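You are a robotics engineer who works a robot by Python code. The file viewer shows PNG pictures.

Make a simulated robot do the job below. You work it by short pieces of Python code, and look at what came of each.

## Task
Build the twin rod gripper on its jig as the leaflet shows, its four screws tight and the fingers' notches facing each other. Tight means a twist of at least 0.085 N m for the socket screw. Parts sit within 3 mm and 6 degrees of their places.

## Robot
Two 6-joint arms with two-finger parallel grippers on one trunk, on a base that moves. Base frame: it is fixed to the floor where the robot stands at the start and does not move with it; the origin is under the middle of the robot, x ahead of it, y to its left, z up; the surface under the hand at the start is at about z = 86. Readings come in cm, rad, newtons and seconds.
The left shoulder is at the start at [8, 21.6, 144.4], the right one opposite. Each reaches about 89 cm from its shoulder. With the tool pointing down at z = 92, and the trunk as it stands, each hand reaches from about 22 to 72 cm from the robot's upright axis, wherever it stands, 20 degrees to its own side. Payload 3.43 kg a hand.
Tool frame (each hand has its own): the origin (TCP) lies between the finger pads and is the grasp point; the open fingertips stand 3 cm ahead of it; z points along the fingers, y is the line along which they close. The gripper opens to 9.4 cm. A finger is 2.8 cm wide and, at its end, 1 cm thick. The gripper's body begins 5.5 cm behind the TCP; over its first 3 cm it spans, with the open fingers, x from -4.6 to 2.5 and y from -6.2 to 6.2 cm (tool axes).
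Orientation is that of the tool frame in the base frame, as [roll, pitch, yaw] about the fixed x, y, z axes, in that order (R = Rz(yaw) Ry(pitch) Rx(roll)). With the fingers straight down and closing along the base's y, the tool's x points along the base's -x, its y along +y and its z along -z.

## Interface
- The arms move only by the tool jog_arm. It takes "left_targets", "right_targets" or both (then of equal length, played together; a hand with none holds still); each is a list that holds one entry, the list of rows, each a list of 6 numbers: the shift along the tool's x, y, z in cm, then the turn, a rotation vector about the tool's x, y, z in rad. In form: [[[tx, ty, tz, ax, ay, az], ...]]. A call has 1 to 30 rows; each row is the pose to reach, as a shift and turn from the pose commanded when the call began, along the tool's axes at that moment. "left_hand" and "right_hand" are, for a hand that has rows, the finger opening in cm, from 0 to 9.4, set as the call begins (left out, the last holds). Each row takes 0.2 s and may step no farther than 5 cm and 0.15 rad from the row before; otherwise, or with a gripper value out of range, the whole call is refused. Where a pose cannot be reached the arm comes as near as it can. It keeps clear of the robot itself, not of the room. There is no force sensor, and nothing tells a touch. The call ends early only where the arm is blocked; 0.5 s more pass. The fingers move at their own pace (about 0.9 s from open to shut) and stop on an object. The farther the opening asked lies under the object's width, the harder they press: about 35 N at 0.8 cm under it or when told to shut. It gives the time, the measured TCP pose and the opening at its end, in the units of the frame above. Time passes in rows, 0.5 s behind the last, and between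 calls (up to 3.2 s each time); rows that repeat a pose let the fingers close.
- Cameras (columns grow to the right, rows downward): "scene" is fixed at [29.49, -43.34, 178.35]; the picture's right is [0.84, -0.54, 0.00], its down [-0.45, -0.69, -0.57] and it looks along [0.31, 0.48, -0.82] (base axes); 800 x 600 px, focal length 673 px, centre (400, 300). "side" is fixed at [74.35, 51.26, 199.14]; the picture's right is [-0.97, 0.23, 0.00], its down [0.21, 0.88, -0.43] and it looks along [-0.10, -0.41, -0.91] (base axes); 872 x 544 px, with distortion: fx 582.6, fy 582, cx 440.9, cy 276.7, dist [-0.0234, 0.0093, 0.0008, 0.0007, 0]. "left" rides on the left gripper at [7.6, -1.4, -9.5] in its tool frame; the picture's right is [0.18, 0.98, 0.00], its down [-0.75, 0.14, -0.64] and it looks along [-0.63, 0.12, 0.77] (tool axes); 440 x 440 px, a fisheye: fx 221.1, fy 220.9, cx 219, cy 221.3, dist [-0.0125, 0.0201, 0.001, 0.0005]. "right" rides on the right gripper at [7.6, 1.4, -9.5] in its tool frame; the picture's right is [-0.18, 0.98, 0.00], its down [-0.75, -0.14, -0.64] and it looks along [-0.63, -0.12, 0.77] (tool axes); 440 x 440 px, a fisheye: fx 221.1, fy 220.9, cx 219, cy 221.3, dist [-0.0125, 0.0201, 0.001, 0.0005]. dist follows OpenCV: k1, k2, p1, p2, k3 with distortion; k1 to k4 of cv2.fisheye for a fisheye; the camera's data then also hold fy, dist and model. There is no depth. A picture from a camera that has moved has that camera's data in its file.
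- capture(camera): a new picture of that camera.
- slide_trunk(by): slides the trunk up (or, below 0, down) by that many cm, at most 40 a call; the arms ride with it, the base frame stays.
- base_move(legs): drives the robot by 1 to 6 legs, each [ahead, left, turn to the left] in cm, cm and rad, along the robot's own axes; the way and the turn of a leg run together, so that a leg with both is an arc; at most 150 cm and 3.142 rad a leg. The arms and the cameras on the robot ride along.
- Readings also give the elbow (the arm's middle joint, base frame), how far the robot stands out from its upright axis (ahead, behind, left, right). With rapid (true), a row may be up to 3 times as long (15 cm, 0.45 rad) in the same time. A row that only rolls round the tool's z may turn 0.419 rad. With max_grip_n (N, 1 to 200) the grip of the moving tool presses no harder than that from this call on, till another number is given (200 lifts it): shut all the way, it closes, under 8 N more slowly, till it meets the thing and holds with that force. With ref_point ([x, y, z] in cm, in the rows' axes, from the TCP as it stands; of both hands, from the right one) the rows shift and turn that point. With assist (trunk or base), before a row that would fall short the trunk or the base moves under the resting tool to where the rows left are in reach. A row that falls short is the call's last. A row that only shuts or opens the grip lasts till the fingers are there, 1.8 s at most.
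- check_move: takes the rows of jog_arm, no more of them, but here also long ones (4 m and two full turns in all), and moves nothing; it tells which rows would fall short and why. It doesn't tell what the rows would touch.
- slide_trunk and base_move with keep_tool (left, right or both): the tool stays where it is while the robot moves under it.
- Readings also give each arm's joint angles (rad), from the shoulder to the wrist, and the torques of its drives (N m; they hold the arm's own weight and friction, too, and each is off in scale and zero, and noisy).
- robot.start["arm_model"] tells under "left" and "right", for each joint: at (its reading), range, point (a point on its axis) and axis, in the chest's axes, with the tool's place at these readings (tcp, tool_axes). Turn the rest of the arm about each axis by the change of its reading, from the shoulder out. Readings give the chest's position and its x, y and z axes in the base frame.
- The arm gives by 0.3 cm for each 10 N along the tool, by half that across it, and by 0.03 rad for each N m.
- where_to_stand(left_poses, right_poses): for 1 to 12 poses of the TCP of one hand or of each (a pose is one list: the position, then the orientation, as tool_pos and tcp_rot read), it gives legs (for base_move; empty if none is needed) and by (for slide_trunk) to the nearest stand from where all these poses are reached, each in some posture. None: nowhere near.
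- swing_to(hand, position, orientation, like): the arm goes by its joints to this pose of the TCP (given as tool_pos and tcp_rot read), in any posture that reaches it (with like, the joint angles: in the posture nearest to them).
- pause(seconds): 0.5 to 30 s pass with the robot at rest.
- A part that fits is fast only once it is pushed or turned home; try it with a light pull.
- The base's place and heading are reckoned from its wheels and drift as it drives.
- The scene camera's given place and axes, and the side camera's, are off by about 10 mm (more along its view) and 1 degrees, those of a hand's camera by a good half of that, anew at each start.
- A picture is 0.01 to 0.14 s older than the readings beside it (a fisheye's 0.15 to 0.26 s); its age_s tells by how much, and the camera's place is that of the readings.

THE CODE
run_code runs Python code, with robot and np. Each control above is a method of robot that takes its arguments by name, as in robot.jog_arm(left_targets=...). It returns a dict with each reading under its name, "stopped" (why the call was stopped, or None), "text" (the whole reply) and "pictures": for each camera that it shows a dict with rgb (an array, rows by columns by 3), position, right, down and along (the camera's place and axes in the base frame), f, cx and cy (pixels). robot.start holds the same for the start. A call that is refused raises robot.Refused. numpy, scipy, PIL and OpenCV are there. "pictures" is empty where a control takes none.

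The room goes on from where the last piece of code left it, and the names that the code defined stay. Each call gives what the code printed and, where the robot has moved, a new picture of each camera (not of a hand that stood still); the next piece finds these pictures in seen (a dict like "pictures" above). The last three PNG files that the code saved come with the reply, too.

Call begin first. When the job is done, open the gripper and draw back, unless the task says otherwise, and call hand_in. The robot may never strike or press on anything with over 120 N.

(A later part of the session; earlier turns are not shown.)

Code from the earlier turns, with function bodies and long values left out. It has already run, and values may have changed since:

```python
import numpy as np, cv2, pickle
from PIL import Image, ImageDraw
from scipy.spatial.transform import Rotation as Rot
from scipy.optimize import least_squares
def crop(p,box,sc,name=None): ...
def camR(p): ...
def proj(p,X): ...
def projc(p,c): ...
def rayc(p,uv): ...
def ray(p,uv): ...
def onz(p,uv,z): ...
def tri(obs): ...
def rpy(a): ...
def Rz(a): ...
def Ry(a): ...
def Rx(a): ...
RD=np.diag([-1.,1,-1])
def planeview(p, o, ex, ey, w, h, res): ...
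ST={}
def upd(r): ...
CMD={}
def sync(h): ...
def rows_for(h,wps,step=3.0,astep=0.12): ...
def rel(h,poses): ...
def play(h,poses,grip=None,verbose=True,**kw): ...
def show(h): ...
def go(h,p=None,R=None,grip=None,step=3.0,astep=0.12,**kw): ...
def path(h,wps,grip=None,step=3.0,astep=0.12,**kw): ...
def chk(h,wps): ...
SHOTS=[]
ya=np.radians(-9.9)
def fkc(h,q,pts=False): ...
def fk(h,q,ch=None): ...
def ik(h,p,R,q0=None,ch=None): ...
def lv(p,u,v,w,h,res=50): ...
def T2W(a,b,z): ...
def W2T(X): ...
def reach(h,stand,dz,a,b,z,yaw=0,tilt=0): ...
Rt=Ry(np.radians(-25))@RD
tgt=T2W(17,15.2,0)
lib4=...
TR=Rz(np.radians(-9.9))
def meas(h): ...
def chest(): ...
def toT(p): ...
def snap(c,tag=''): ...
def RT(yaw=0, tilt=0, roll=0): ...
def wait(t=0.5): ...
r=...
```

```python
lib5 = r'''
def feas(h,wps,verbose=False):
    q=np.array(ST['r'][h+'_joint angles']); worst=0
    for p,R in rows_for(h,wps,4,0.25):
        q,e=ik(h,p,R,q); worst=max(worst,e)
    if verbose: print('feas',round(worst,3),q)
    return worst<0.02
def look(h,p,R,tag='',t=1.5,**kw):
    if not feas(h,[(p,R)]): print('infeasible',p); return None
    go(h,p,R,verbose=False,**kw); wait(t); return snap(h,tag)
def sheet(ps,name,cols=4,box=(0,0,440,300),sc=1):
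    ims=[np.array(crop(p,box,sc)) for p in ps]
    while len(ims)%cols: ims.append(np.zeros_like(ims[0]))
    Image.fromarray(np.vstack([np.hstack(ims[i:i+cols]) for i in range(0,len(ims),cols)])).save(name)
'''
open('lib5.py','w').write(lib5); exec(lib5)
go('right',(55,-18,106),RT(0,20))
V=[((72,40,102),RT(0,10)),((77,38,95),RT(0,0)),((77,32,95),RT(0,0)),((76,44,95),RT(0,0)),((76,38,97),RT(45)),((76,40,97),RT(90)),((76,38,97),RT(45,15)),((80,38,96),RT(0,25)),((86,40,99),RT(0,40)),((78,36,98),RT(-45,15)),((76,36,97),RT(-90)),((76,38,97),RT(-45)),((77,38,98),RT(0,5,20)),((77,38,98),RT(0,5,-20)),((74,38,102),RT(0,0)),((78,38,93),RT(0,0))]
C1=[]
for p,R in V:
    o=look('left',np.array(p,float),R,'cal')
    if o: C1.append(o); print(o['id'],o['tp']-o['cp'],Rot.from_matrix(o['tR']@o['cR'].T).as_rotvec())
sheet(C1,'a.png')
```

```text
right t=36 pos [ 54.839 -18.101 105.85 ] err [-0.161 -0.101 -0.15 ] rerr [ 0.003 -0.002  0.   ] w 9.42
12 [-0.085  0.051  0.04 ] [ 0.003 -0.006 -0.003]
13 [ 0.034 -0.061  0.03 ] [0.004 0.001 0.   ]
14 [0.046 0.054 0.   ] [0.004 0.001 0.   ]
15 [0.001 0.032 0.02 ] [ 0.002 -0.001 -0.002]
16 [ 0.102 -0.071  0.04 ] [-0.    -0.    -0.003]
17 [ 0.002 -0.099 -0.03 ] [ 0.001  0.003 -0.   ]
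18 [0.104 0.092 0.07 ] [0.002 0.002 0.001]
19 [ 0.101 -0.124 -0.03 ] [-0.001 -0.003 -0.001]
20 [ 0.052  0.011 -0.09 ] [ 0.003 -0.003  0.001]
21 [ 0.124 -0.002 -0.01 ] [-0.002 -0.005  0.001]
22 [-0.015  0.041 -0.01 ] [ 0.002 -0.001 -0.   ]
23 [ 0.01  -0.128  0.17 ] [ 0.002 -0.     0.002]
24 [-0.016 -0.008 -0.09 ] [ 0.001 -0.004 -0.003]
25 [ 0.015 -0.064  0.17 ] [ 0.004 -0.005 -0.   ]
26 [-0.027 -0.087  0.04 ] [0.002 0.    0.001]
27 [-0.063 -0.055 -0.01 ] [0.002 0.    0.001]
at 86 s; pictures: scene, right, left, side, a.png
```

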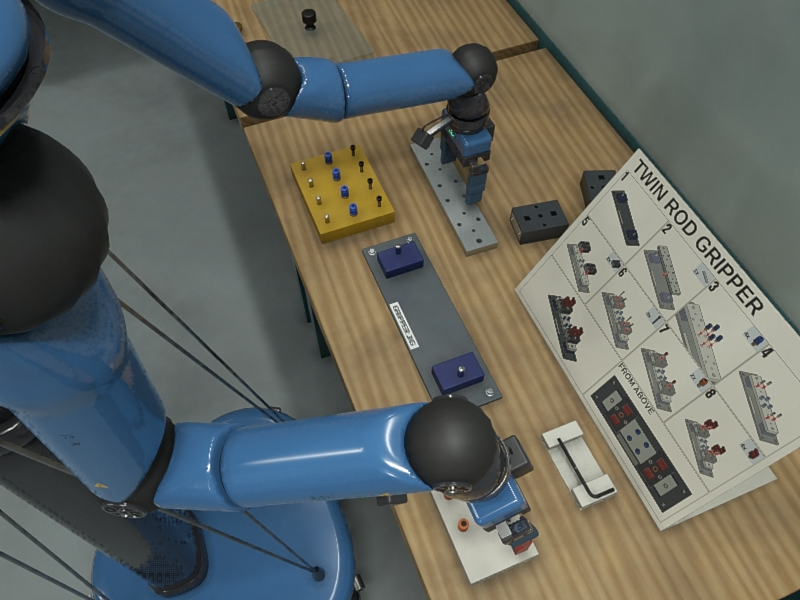

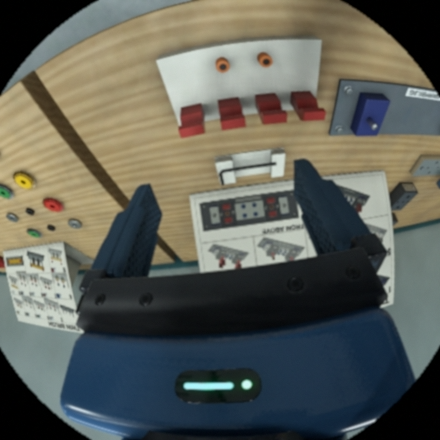

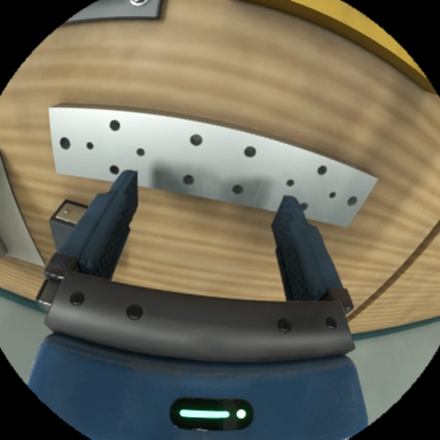

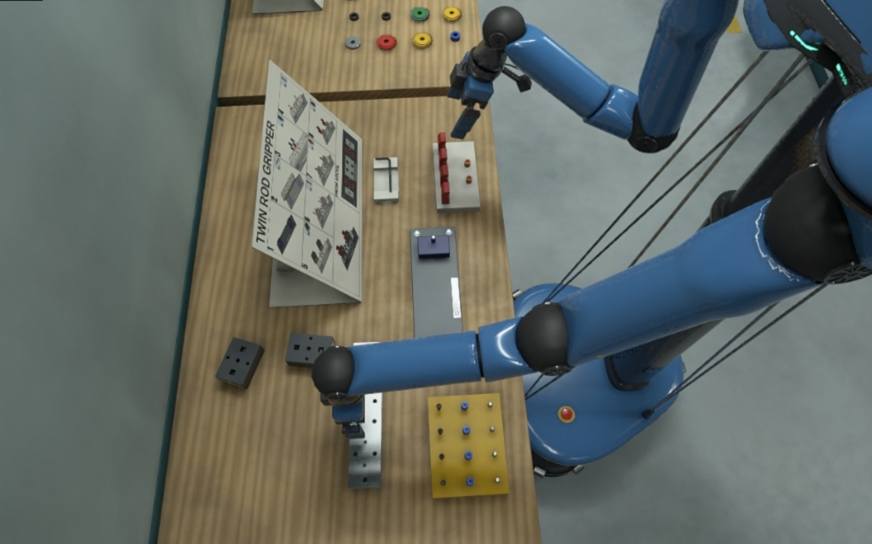

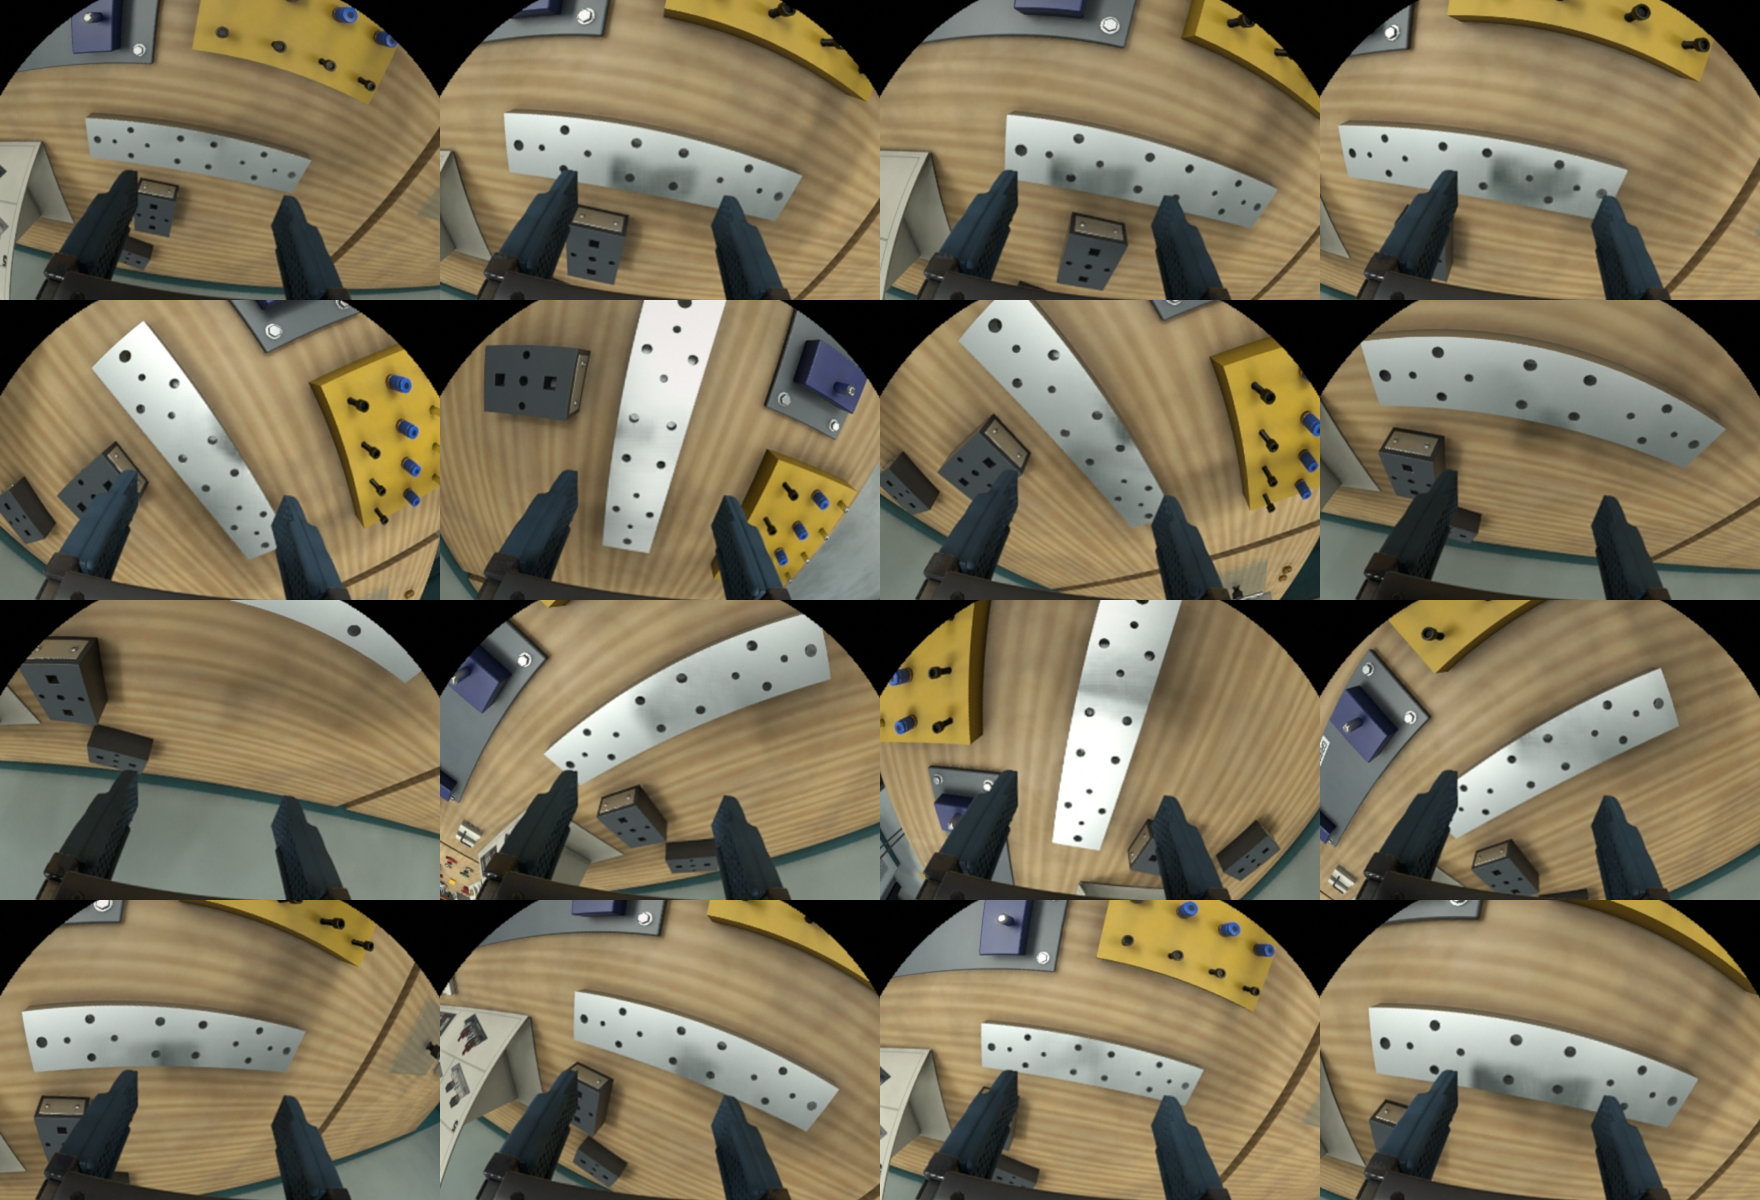

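```python
ims=[]
for o in C1:
    v=planeview(o,(108,50,89),(0,-1,0),(-1,0,0),36,36,10).copy()
    cv2.putText(v,str(o['id']),(5,20),0,0.7,(255,0,0),2)
    for b in (33.5,26.5): cv2.circle(v,(int((50-b)*10),int((108-88)*10)),3,(0,255,0),-1)
    ims.append(v)
Image.fromarray(np.vstack([np.hstack(ims[i:i+4]) for i in range(0,16,4)])).save('a.png')
sdn=snap('side'); print(onz(sdn,[(310,348)],89))
```

```text
[[88.15  25.673 89.   ]]
at 86 s; pictures: a.png
```

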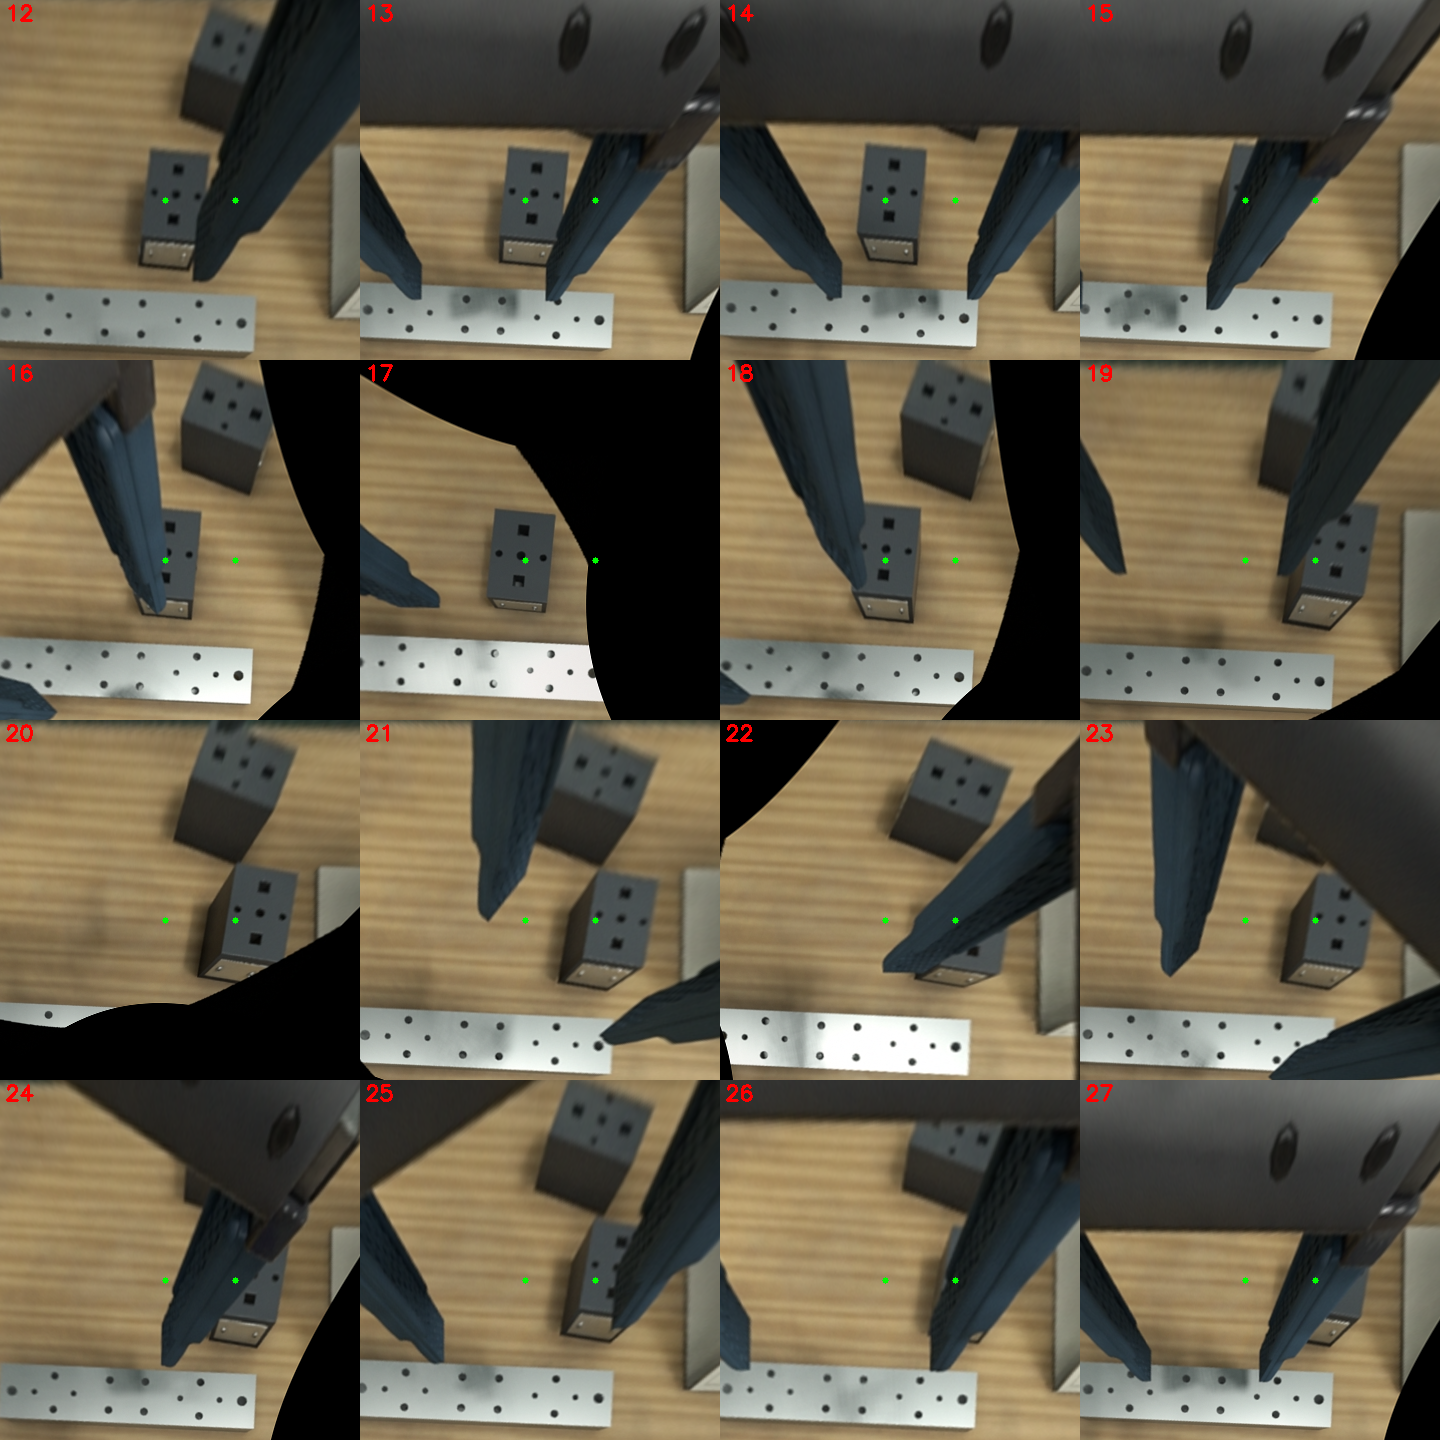

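```python
o=C1[1]
v=planeview(o,(84,55,87),(0,-1,0),(-1,0,0),34,12,40); 
o=C1[14]
v2=planeview(o,(84,55,87),(0,-1,0),(-1,0,0),34,12,40); 
o=C1[5]
v3=planeview(o,(84,55,87),(0,-1,0),(-1,0,0),34,12,40); 
Image.fromarray(np.vstack([v,v2,v3])).save('a.png')
```

```text
at 86 s; pictures: a.png
```

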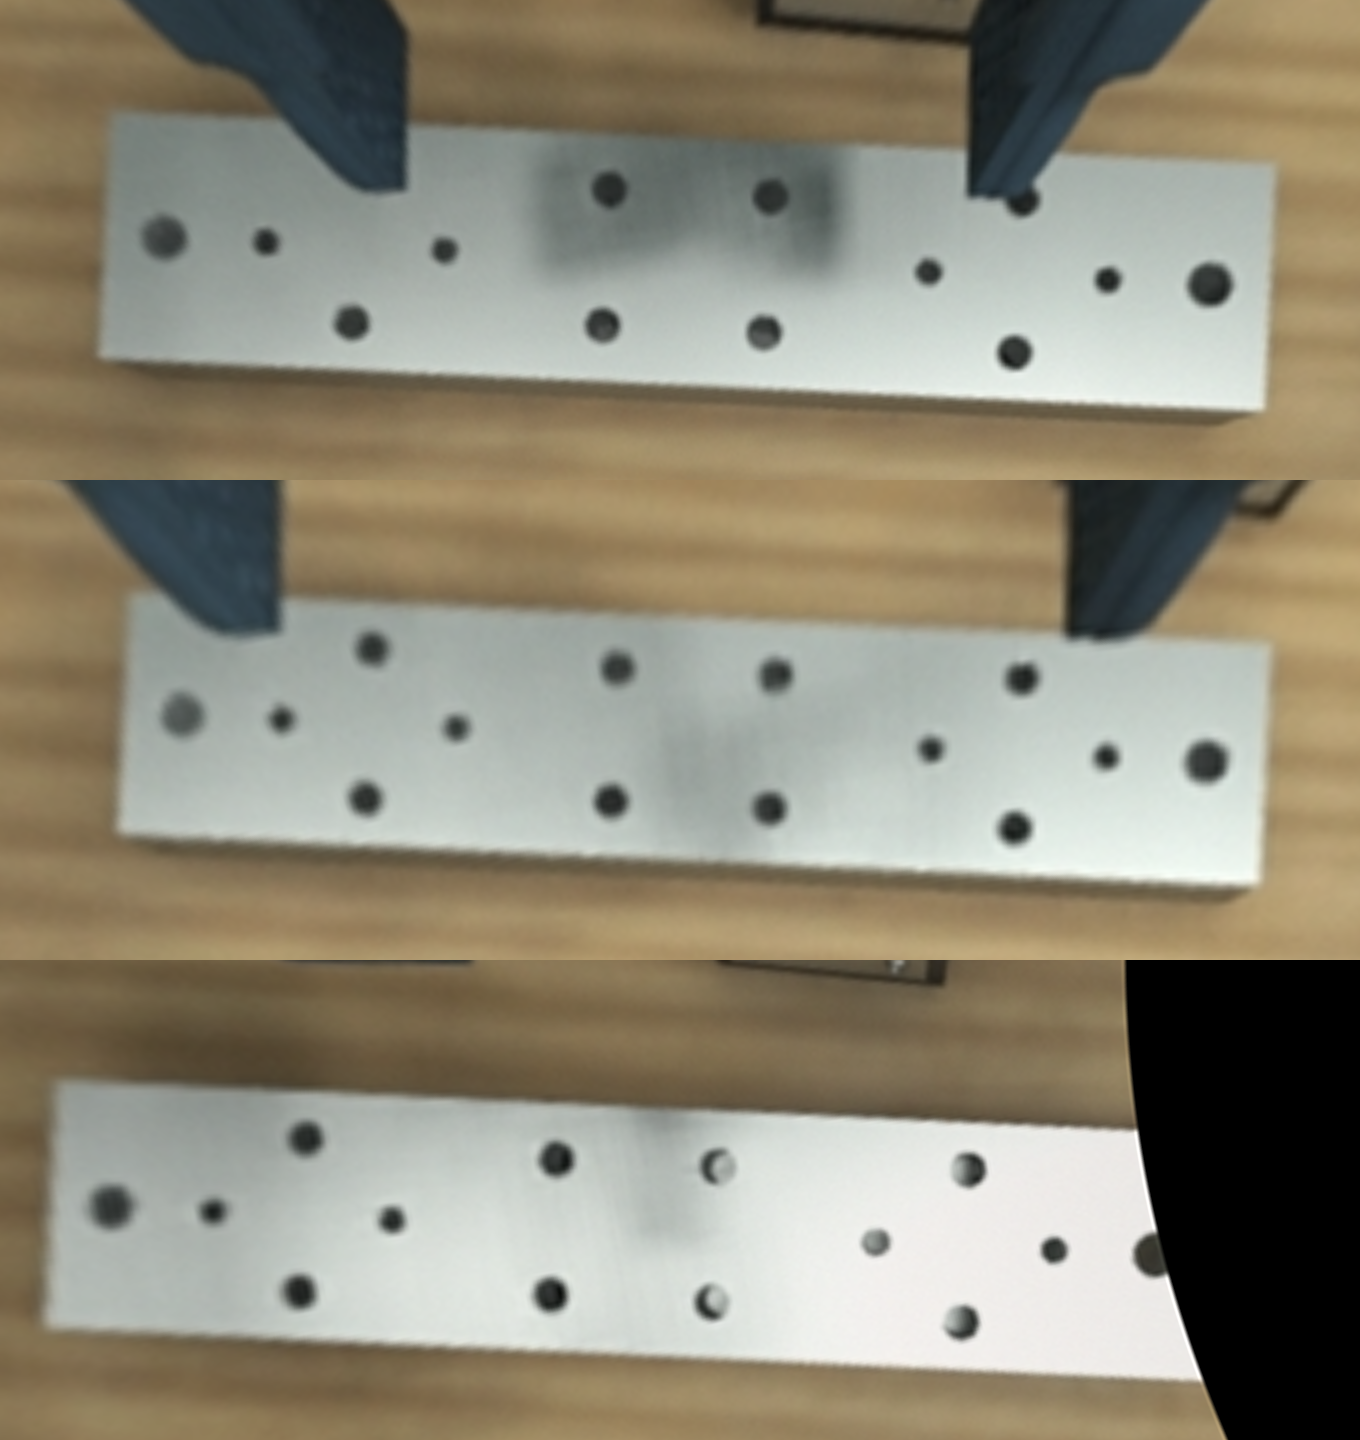

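```python
lib6 = r'''
from scipy.ndimage import map_coordinates, gaussian_filter1d
def gray(p,wt=(1/3,1/3,1/3)):
    key=('g',tuple(wt))
    if key not in p: p[key]=p['rgb'].astype(np.float32)@np.array(wt,np.float32)
    return p[key]
def samp(p,X,wt=(1/3,1/3,1/3)):
    uv=proj(p,X.reshape(-1,3)); 
    return map_coordinates(gray(p,wt),[uv[:,1],uv[:,0]],order=3,mode='nearest').reshape(X.shape[:-1])
def circ(p,X,r,sign=1,wt=(1/3,1/3,1/3),srch=0.0,band=0.2,ex=(1,0,0),ey=(0,1,0),minc=12,fixr=False):
    # sign=1: dark inside. returns centre, radius, rms, share of good rays
    X=np.array(X,float); ex=np.array(ex,float); ey=np.array(ey,float)
    an=np.linspace(0,2*np.pi,48,endpoint=False); D2=np.stack([np.cos(an),np.sin(an)],1); D=D2[:,:1]*ex+D2[:,1:]*ey
    if srch>0:
        g=np.arange(-srch,srch+1e-6,0.06); G=np.stack(np.meshgrid(g,g),-1).reshape(-1,2); Cc=X+G[:,:1]*ex+G[:,1:]*ey
        d=sign*(samp(p,Cc[:,None]+D[None,::3]*(r+0.12),wt)-samp(p,Cc[:,None]+D[None,::3]*max(r-0.12,0.03),wt))
        X=Cc[np.argmax(np.mean(np.minimum(d,np.median(d,1,keepdims=True)),1))]
    rr=r
    for it in range(3):
        ts=np.linspace(max(r-band,0.02),r+band,41)
        I=sign*samp(p,X+D[:,None]*ts[None,:,None],wt); g=gaussian_filter1d(I,2.0,axis=1,order=1,mode='nearest')
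        k=np.argmax(g,1); ok=(k>1)&(k<39)&(I[:,-1]-I.min(1)>minc); kk=np.clip(k,1,39); i=np.arange(48)
        a,b,c=g[i,kk-1],g[i,kk],g[i,kk+1]; t=ts[kk]+(ts[1]-ts[0])*0.5*(a-c)/np.minimum(a-2*b+c,-1e-9)
        if ok.sum()<16: return None
        P=D2[ok]*t[ok,None]
        s=least_squares(lambda x:np.linalg.norm(P-x[:2],axis=1)-(r if fixr else x[2]),[0,0,r],loss='soft_l1',f_scale=0.012)
        X=X+s.x[0]*ex+s.x[1]*ey; rr=s.x[2]
    return X,rr,float(np.sqrt(np.mean(s.fun**2))),ok.mean()
def inview(p,X,m=8):
    uv=proj(p,X)[0]
    if p.get('model')=='fisheye' and np.hypot(uv[0]-p['cx'],uv[1]-p['cy'])>250-m: return False
    return m<uv[0]<p['rgb'].shape[1]-m and m<uv[1]<p['rgb'].shape[0]-m
NOM={}
for h,sg in(('left',-1),('right',1)):
    p=robot.start['pictures'][h]; R=rpy(robot.start[h+'_tcp_rot'])
    NOM[h]=(R.T@(p['position']-np.array(robot.start[h+'_tool_pos'])), R.T@camR(p))
def setcam(p,pos,R):
    p['position']=pos; p['right'],p['down'],p['along']=R[:,0],R[:,1],R[:,2]; return p
def applycal(p,x):
    # x: shift (cm) and turn of the camera in its own axes
    return setcam(p,p['pos0']+p['R0']@x[:3],p['R0']@Rot.from_rotvec(x[3:6]).as_matrix())
'''
open('lib6.py','w').write(lib6); exec(lib6)
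print(NOM)
print(np.array([np.r_[o['tR'].T@(o['pos0']-o['tp']),Rot.from_matrix(NOM['left'][1].T@o['tR'].T@o['R0']).as_rotvec()*100] for o in C1]))
# plate model: (across, along, radius)
PH=np.array([(0,12.5,.53),(0,-12.5,.53),(0,10.1,.3),(0,5.8,.3),(0,-5.8,.3),(0,-10.1,.3),(1.85,7.95,.4),(-1.85,7.95,.4),(1.85,-7.95,.4),(-1.85,-7.95,.4),(1.64,1.93,.4),(-1.64,1.93,.4),(1.64,-1.93,.4),(-1.64,-1.93,.4)])
def platepts(c,yaw): return np.array(c)+np.c_[PH[:,:2],np.zeros(len(PH))]@Rz(yaw).T
def platefind(o,c,yaw,rng=1.2):
    an=np.linspace(0,2*np.pi,8,endpoint=False); D=np.c_[np.cos(an),np.sin(an),0*an]
    best=None
    g=np.arange(-rng,rng+.01,0.12); G=np.stack(np.meshgrid(g,g,[0]),-1).reshape(-1,3)
    for dz in(-0.6,0,0.6):
        X=platepts(c,yaw)+[0,0,dz]; Xc=X[None]+G[:,None]
        d=samp(o,Xc[:,:,None]+D[None,None]*(PH[:,2]+.25)[None,:,None,None]).min(2)-samp(o,Xc)
        sc_=np.clip(d,0,60).sum(1); k=np.argmax(sc_)
        if best is None or sc_[k]>best[0]: best=(sc_[k],Xc[k])
    return best[1]
OBS=[]
for i,o in enumerate(C1):
    if i==8: continue
    X=platefind(o,(77.7,37.8,87.6),np.radians(-2.6)); n=0
    for j in range(14):
        if not inview(o,X[j]): continue
        f=circ(o,X[j],PH[j,2],srch=0.3)
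        if f and f[2]<0.03 and f[3]>0.9 and abs(f[1]-PH[j,2])<0.07: OBS.append((i,j,proj(o,f[0])[0],f[1])); n+=1
    print(i,n,X.mean(0))
```

```text
{'left': (array([ 7.74 , -1.33 , -9.393]), array([[ 0.183, -0.754, -0.632],
       [ 0.983,  0.141,  0.116],
       [ 0.001, -0.642,  0.767]])), 'right': (array([ 7.64 ,  1.51 , -9.535]), array([[-0.184, -0.754, -0.63 ],
       [ 0.983, -0.14 , -0.12 ],
       [ 0.002, -0.641,  0.767]]))}
[[ 7.707 -1.448 -9.415  0.118  0.357 -0.061]
 [ 7.763 -1.318 -9.437 -0.064 -0.004  0.156]
 [ 7.702 -1.55  -9.618 -0.054  0.061  0.232]
 [ 7.618 -1.472 -9.47   0.005  0.073 -0.022]
 [ 7.739 -1.359 -9.329 -0.217  0.133  0.087]
 [ 7.617 -1.472 -9.551  0.23   0.167 -0.219]
 [ 7.711 -1.408 -9.443 -0.18   0.115 -0.072]
 [ 7.702 -1.357 -9.625 -0.24   0.347 -0.083]
 [ 7.606 -1.429 -9.565  0.036  0.203 -0.144]
 [ 7.807 -1.542 -9.521  0.096 -0.019  0.008]
 [ 7.627 -1.424 -9.516  0.075  0.181 -0.065]
 [ 7.647 -1.464 -9.255  0.142 -0.086 -0.06 ]
 [ 7.646 -1.377 -9.581  0.218  0.214 -0.088]
 [ 7.665 -1.286 -9.455  0.184  0.018 -0.134]
 [ 7.677 -1.366 -9.432  0.114 -0.087 -0.037]
 [ 7.674 -1.325 -9.502 -0.025  0.094 -0.147]]
0 13 [77.22 37.68 87.6 ]
1 12 [77.1 37.8 87.6]
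2 12 [77.46 37.92 87.6 ]
3 12 [77.34 37.44 87.6 ]
4 13 [77.58 38.28 87.6 ]
5 13 [77.34 39.   87.6 ]
6 14 [77.58 38.52 87.6 ]
7 14 [76.86 37.68 88.2 ]
9 14 [76.5  37.56 87.6 ]
10 4 [78.9 37.8 88.2]
11 13 [76.74 37.2  87.6 ]
12 14 [77.1  37.56 87.6 ]
13 14 [76.98 37.92 88.2 ]
14 14 [77.22 37.56 87.6 ]
15 13 [77.22 37.8  87.6 ]
at 86 s; pictures: none, as the robot has not moved
```

```python
OB=[o for o in OBS if o[0]!=10]
def nomcam(h):
    sg=-1 if h=='left' else 1
    M=np.array([[-sg*0.1835,0.983,0],[-0.754,-sg*0.1407,-0.6417],[-0.6307,-sg*0.1178,0.767]]).T
    u,_,vt=np.linalg.svd(M); return np.array([7.65,sg*1.4,-9.5]),u@vt
NOM={h:nomcam(h) for h in('left','right')}
I=np.array([o[0] for o in OB]); J=np.array([o[1] for o in OB]); UV=np.array([o[2] for o in OB])
# free per-view poses first
X0=platepts((77.3,37.9,87.6),np.radians(-2.6))
def src(o,k):
    t,Rm=NOM['left']
    if k=='cam': R=o['R0']@Rm.T; return o['pos0']-R@t,R
    if k=='tool': return o['tp'],o['tR']
    if k=='cmd': return o['cp'],o['cR']
    if k=='fk': return fk('left',o['q'],o['ch'])
    if k=='fk0': return fk('left',o['q'],C1[0]['ch'])
    if k=='avg':
        a=src(o,'cam');b=src(o,'tool'); return (a[0]+b[0])/2, Rot.from_matrix([a[1],b[1]]).mean().as_matrix()
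RES={}
for k in('cam','tool','avg','cmd','fk','fk0'):
    S=[src(o,k) for o in C1]; Pp=np.array([a[0] for a in S]); Rr=np.array([a[1] for a in S])
    def f(x):
        t=NOM['left'][0]+x[:3]; Rm=NOM['left'][1]@Rot.from_rotvec(x[3:6]).as_matrix()
        X=x[6:].reshape(-1,3)
        c=(np.einsum('nji,nj->ni',Rr[I],X[J]-Pp[I])-t)@Rm
        return (projc(C1[0],c)-UV).ravel()
    r=least_squares(f,np.r_[np.zeros(6),X0.ravel()],loss='soft_l1',f_scale=1)
    RES[k]=r; print(k,'rms',np.sqrt(np.mean(r.fun**2)).round(3),r.x[:3],r.x[3:6]*100,r.x[6:].reshape(-1,3).mean(0))
print(RES['cam'].x[6:].reshape(-1,3))
print([np.mean([o[3] for o in OB if o[1]==j]).round(3) for j in range(14)])
```

```text
cam rms 0.593 [0.554 0.511 0.504] [-0.573  0.924 -0.693] [76.542 38.349 87.677]
tool rms 0.455 [0.381 0.467 0.402] [ 0.292  0.794 -0.659] [76.621 38.302 87.714]
avg rms 0.404 [0.46  0.491 0.449] [-0.133  0.843 -0.662] [76.584 38.323 87.705]
cmd rms 0.388 [0.484 0.327 0.609] [-0.414  1.353  0.049] [76.58  38.336 87.538]
fk rms 0.646 [0.382 0.489 0.454] [ 0.236  0.525 -0.278] [76.563 38.295 87.712]
fk0 rms 0.582 [0.383 0.437 0.404] [0.183 0.604 0.194] [76.562 38.238 87.653]
[[76.906 50.536 87.794]
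 [76.093 26.147 87.699]
 [76.854 48.175 87.764]
 [76.733 44.033 87.697]
 [76.361 32.673 87.63 ]
 [76.216 28.481 87.628]
 [78.619 46.055 87.696]
 [75.004 46.173 87.717]
 [78.075 30.52  87.662]
 [74.491 30.648 87.632]
 [78.213 40.2   87.665]
 [75.023 40.316 87.649]
 [78.105 36.408 87.607]
 [74.897 36.525 87.631]]
[np.float64(0.522), np.float64(0.521), np.float64(0.291), np.float64(0.294), np.float64(0.299), np.float64(0.292), np.float64(0.393), np.float64(0.398), np.float64(0.397), np.float64(0.405), np.float64(0.402), np.float64(0.405), np.float64(0.407), np.float64(0.409)]
at 86 s; pictures: none, as the robot has not moved
```

```python
def mkPH(g):
    a,b,c,d,e,f_,g_=g
    return np.array([(0,a,.52),(0,-a,.52),(0,b,.295),(0,c,.295),(0,-c,.295),(0,-b,.295),(d,e,.4),(-d,e,.4),(d,-e,.4),(-d,-e,.4),(f_,g_,.405),(-f_,g_,.405),(f_,-g_,.405),(-f_,-g_,.405)])
g0=[12.2,9.85,5.68,1.8,7.76,1.6,1.9]
PH=mkPH(g0)
def ba(shots,OB,h,c0,yaw0,sp=0.03,sr=0.002,spx=0.12,x0=None,fixg=None,key='cmd'):
    I=np.array([o[0] for o in OB]); J=np.array([o[1] for o in OB]); UV=np.array([o[2] for o in OB])
    Pp=np.array([o['cp'] for o in shots]); Rr=np.array([o['cR'] for o in shots]); n=len(shots)
    def f(x):
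        t=NOM[h][0]+x[:3]; Rm=NOM[h][1]@Rot.from_rotvec(x[3:6]).as_matrix()
        g=x[12:19]; ph=mkPH(g); X=x[6:9]+np.c_[ph[:,:2],np.zeros(14)]@Rot.from_rotvec(x[9:12]).as_matrix().T
        d=x[19:].reshape(n,6); P2=Pp+d[:,:3]; R2=Rot.from_rotvec(d[:,3:]).as_matrix()@Rr
        c=(np.einsum('nji,nj->ni',R2[I],X[J]-P2[I])-t)@Rm
        return np.r_[(projc(shots[0],c)-UV).ravel()/spx,d[:,:3].ravel()/sp,d[:,3:].ravel()/sr,(g-(g0 if fixg is None else fixg))/(1 if fixg is None else 0.001)]
    r=least_squares(f,np.r_[np.zeros(6) if x0 is None else x0,c0,0,0,yaw0,g0,np.zeros(6*n)],loss='soft_l1',f_scale=2)
    cov=np.linalg.inv(r.jac.T@r.jac); sd_=np.sqrt(np.diag(cov))
    print('px rms',np.sqrt(np.mean(r.fun[:2*len(I)]**2))*spx); print('mount',r.x[:3],r.x[3:6]*100,'+-',sd_[:3],sd_[3:6]*100)
    print('plate',r.x[6:9],r.x[9:12],'g',r.x[12:19])
    return r
r=ba(C1,OB,'left',(76.6,38.3,87.6),-0.033)
d=r.x[19:].reshape(-1,6); print(np.c_[d[:,:3],d[:,3:]*100])
```

```text
px rms 0.06054906957740569
mount [0.448 0.368 0.611] [-0.27   1.278 -0.169] +- [0.032 0.035 0.056] [0.139 0.202 0.217]
plate [76.58  38.336 87.563] [ 0.005  0.001 -0.035] g [12.246  9.858  5.674  1.792  7.763  1.595  1.892]
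[[ 0.041  0.034 -0.015  0.224 -0.167 -0.112]
 [ 0.008  0.005  0.014  0.108  0.001 -0.121]
 [-0.012  0.024  0.013  0.171 -0.008 -0.1  ]
 [-0.007  0.007 -0.04  -0.039  0.065 -0.027]
 [ 0.045  0.    -0.015 -0.015 -0.098 -0.217]
 [-0.011 -0.031 -0.021 -0.093  0.055  0.293]
 [ 0.018  0.033  0.066  0.218 -0.066  0.181]
 [-0.006 -0.017 -0.014 -0.1   -0.061 -0.183]
 [-0.     0.     0.     0.    -0.    -0.   ]
 [ 0.018  0.024 -0.013  0.011 -0.135  0.038]
 [-0.    -0.    -0.    -0.     0.    -0.   ]
 [-0.025 -0.039  0.012  0.08   0.126  0.231]
 [-0.01  -0.042  0.028 -0.18   0.047 -0.024]
 [ 0.016  0.005  0.007  0.058 -0.052 -0.202]
 [-0.047 -0.029  0.024 -0.2    0.156  0.155]
 [-0.024  0.017 -0.033 -0.121  0.048  0.186]]
at 86 s; pictures: none, as the robot has not moved
```

```python
HE={'left':r.x[:6].copy(),'right':np.zeros(6)}
GP=r.x[12:19].copy(); PH=mkPH(GP); PLATE0=r.x[6:12].copy()
lib7=r'''
def mount(h): return NOM[h][0]+HE[h][:3], NOM[h][1]@Rot.from_rotvec(HE[h][3:6]).as_matrix()
def recam(p,P=None,R=None):
    t,Rm=mount(p['cam']); P=p['cp'] if P is None else P; R=p['cR'] if R is None else R
    p['P'],p['R']=P,R
    return setcam(p,P+R@t,R@Rm)
_snap0=snap
def snap(c,tag=''):
    p=_snap0(c,tag)
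    return recam(p) if c in('left','right') else p
def toolcam(p):
    q=dict(p); t,Rm=mount(p['cam']); return setcam(q,t,Rm)
def top(p,c,z,w,h,res=40,grid=1.0):
    # view from above, a upward, b to the left
    v=planeview(p,(c[0]+h/2,c[1]+w/2,z),(0,-1,0),(-1,0,0),w,h,res).copy()
    if grid:
        for a in np.arange(np.ceil((c[0]-h/2)/grid)*grid,c[0]+h/2,grid):
            y=int(round((c[0]+h/2-a)*res)); cv2.line(v,(0,y),(8,y),(255,0,0),1); cv2.putText(v,'%g'%a,(10,y+4),0,0.35,(255,0,0),1)
        for b in np.arange(np.ceil((c[1]-w/2)/grid)*grid,c[1]+w/2,grid):
            x=int(round((c[1]+w/2-b)*res)); cv2.line(v,(x,0),(x,8),(255,0,0),1); cv2.putText(v,'%g'%b,(x-8,20),0,0.35,(255,0,0),1)
    return v
def elev(p,X,w,z0,z1,res=80,n=None):
    # view on an upright plane through X that faces the camera
    X=np.array(X,float); d=X-p['position'] if n is None else np.array(n,float); d[2]=0; d/=np.linalg.norm(d); ex=np.array([d[1],-d[0],0])
    o=np.array([X[0],X[1],z1])-ex*w/2
    v=planeview(p,o,ex,(0,0,-1),w,z1-z0,res).copy()
    for z in np.arange(np.ceil(z0*2)/2,z1,0.5):
        y=int(round((z1-z)*res)); cv2.line(v,(0,y),(10,y),(255,0,0),1); cv2.putText(v,'%g'%z,(12,y+4),0,0.35,(255,0,0),1)
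    for k in np.arange(-np.floor(w),np.floor(w)+.1)/2:
        x=int(round((w/2+k)*res)); cv2.line(v,(x,0),(x,14 if k==0 else 7),(255,0,0),1)
    return v
def save(rows,name):
    if isinstance(rows,np.ndarray): rows=[[rows]]
    R=[]
    for r in rows:
        r=[np.array(i) for i in r]; H=max(i.shape[0] for i in r)
        R.append(np.hstack([np.pad(i,((0,H-i.shape[0]),(0,2),(0,0))) for i in r]))
    W=max(i.shape[1] for i in R)
    Image.fromarray(np.vstack([np.pad(i,((0,2),(0,W-i.shape[1]),(0,0))) for i in R])).save(name)
'''
open('lib7.py','w').write(lib7); exec(lib7)
go('left',(76,38,100),RT(0),verbose=False)
Y=[]
for p,R in [((62,45,99),RT(0)),((58,45,99),RT(0,15)),((56,46,98),RT(0,40)),((59,45,99),RT(90)),((59,44,99),RT(60,30)),((60,46,100),RT(0)),((59,47,99),RT(-90)),((60,40,100),RT(-45)),((63,27,98),RT(0)),((63,27,98),RT(0,30)),((63,25,98),RT(-90)),((63,15,99),RT(-45)),((63,4,98),RT(-45)),((63,4,98),RT(-90,0)),((63,4,98),RT(-20,30))]:
    o=look('left',np.array(p,float),R,'yel'); Y.append(o)
sheet([o for o in Y if o],'a.png')
```

```text
at 140 s; pictures: scene, left, side, a.png
```

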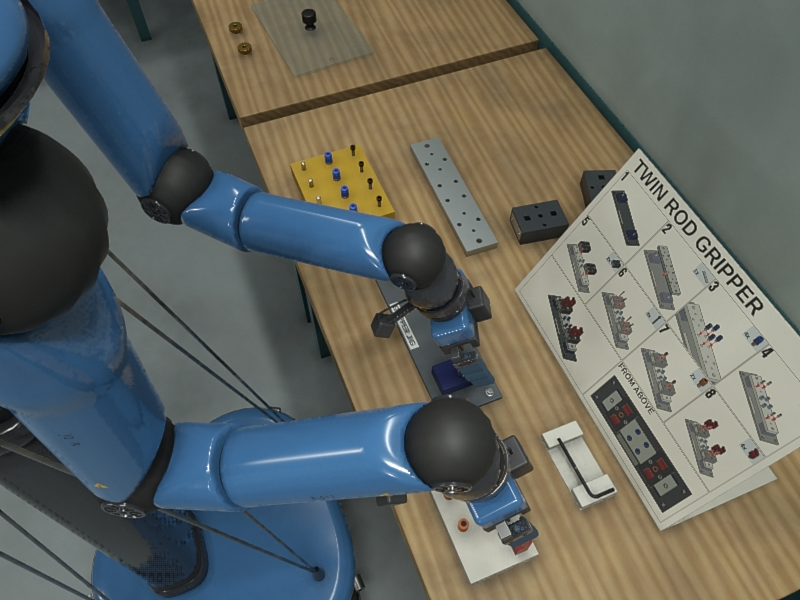

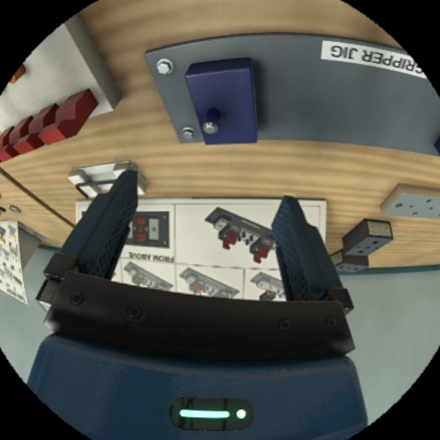

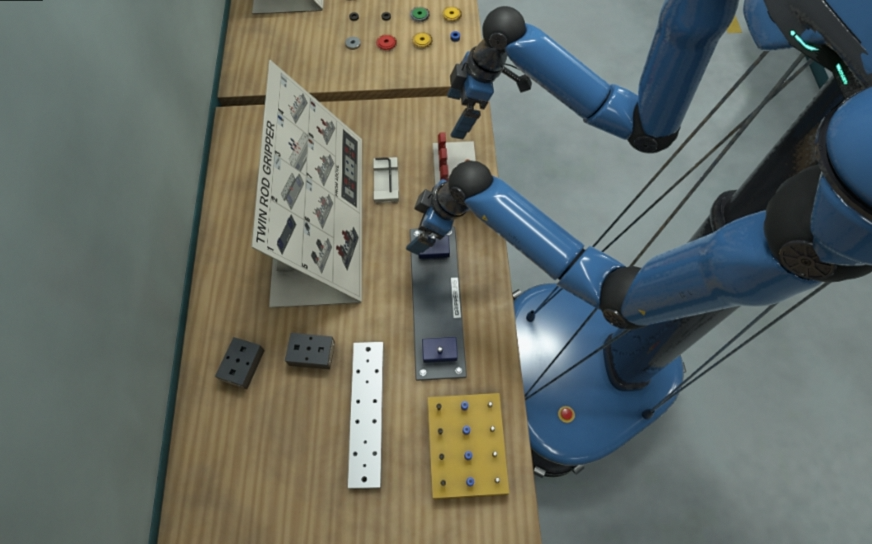

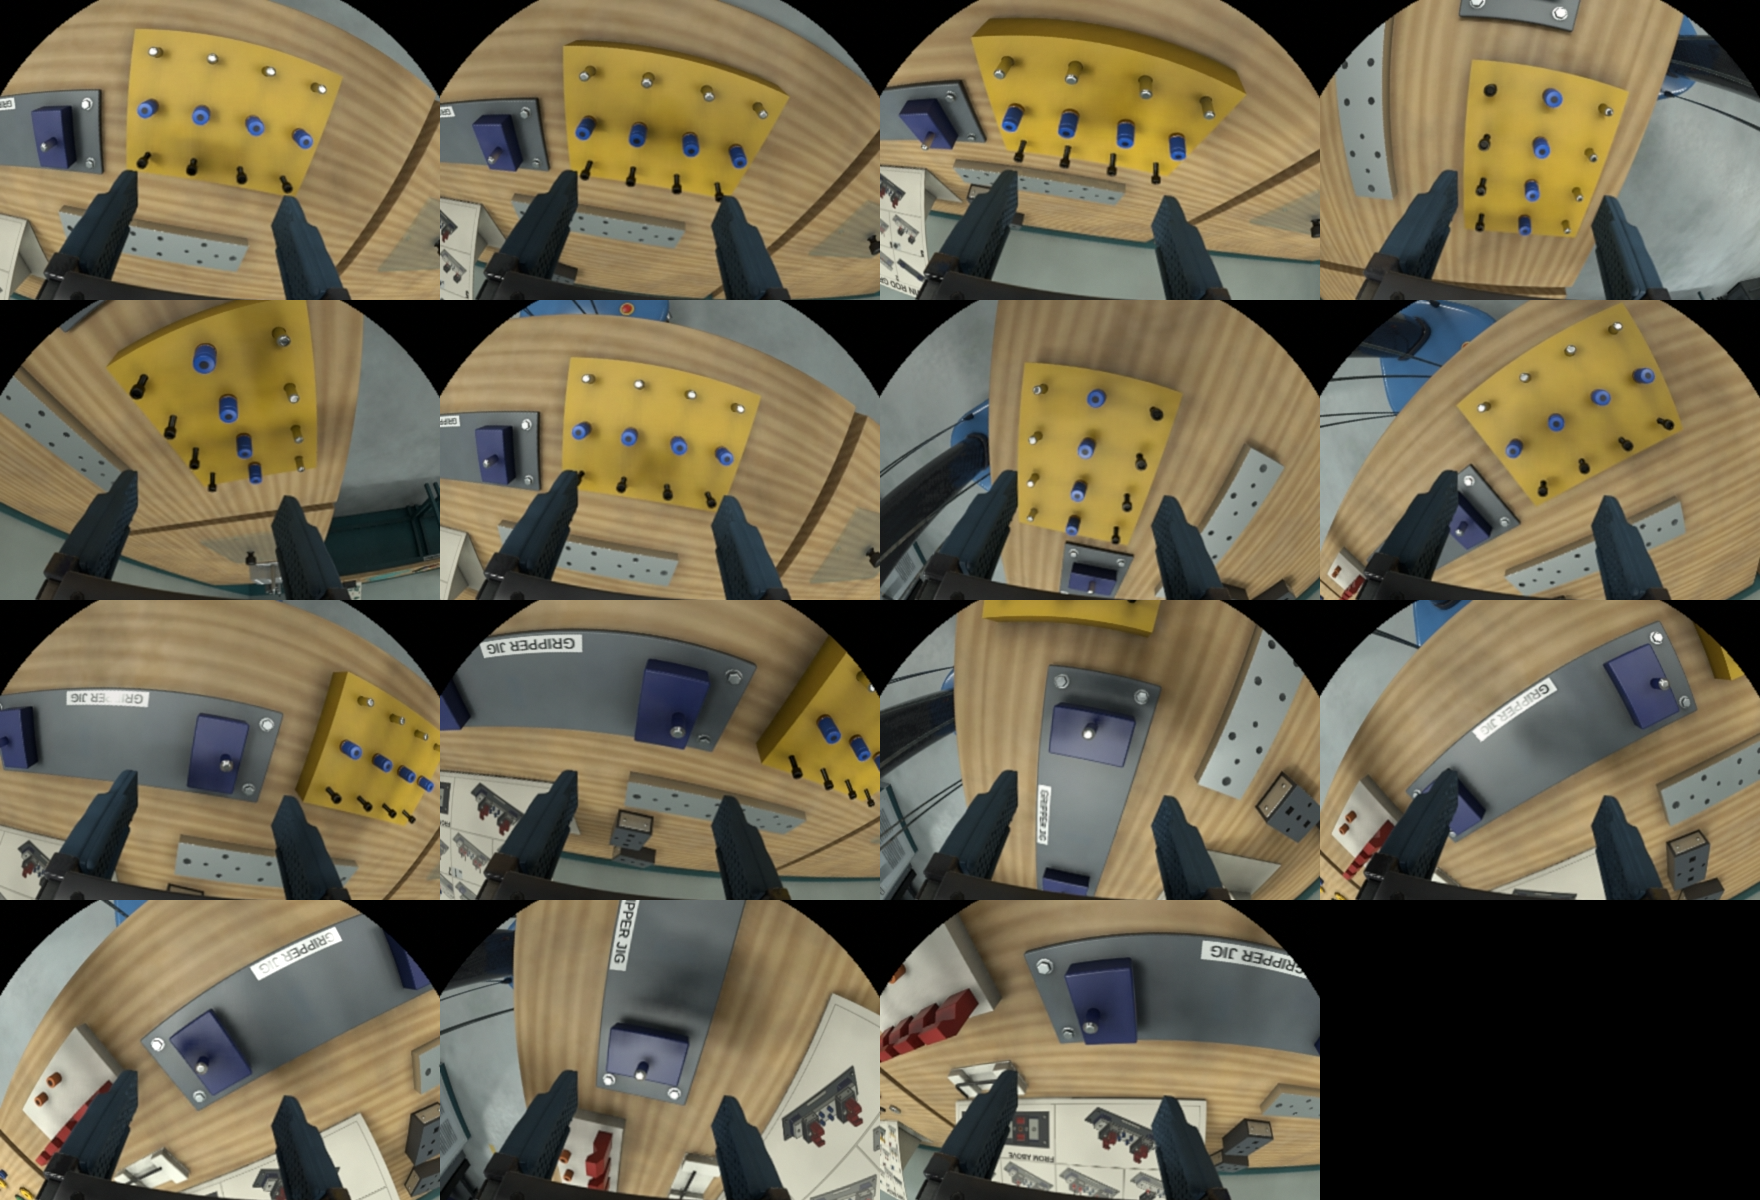

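```python
save([[top(Y[i],(61.5,27.3),88.8,8,9,55) for i in (8,9,10)],[top(Y[i],(61.5,2.8),88.8,8,9,55) for i in (12,13,14)]],'a.png')
save([[crop(Y[2],(80,30,360,200),5)],[crop(Y[4],(100,0,380,200),5)]],'b.png')
```

```text
at 140 s; pictures: a.png, b.png
```

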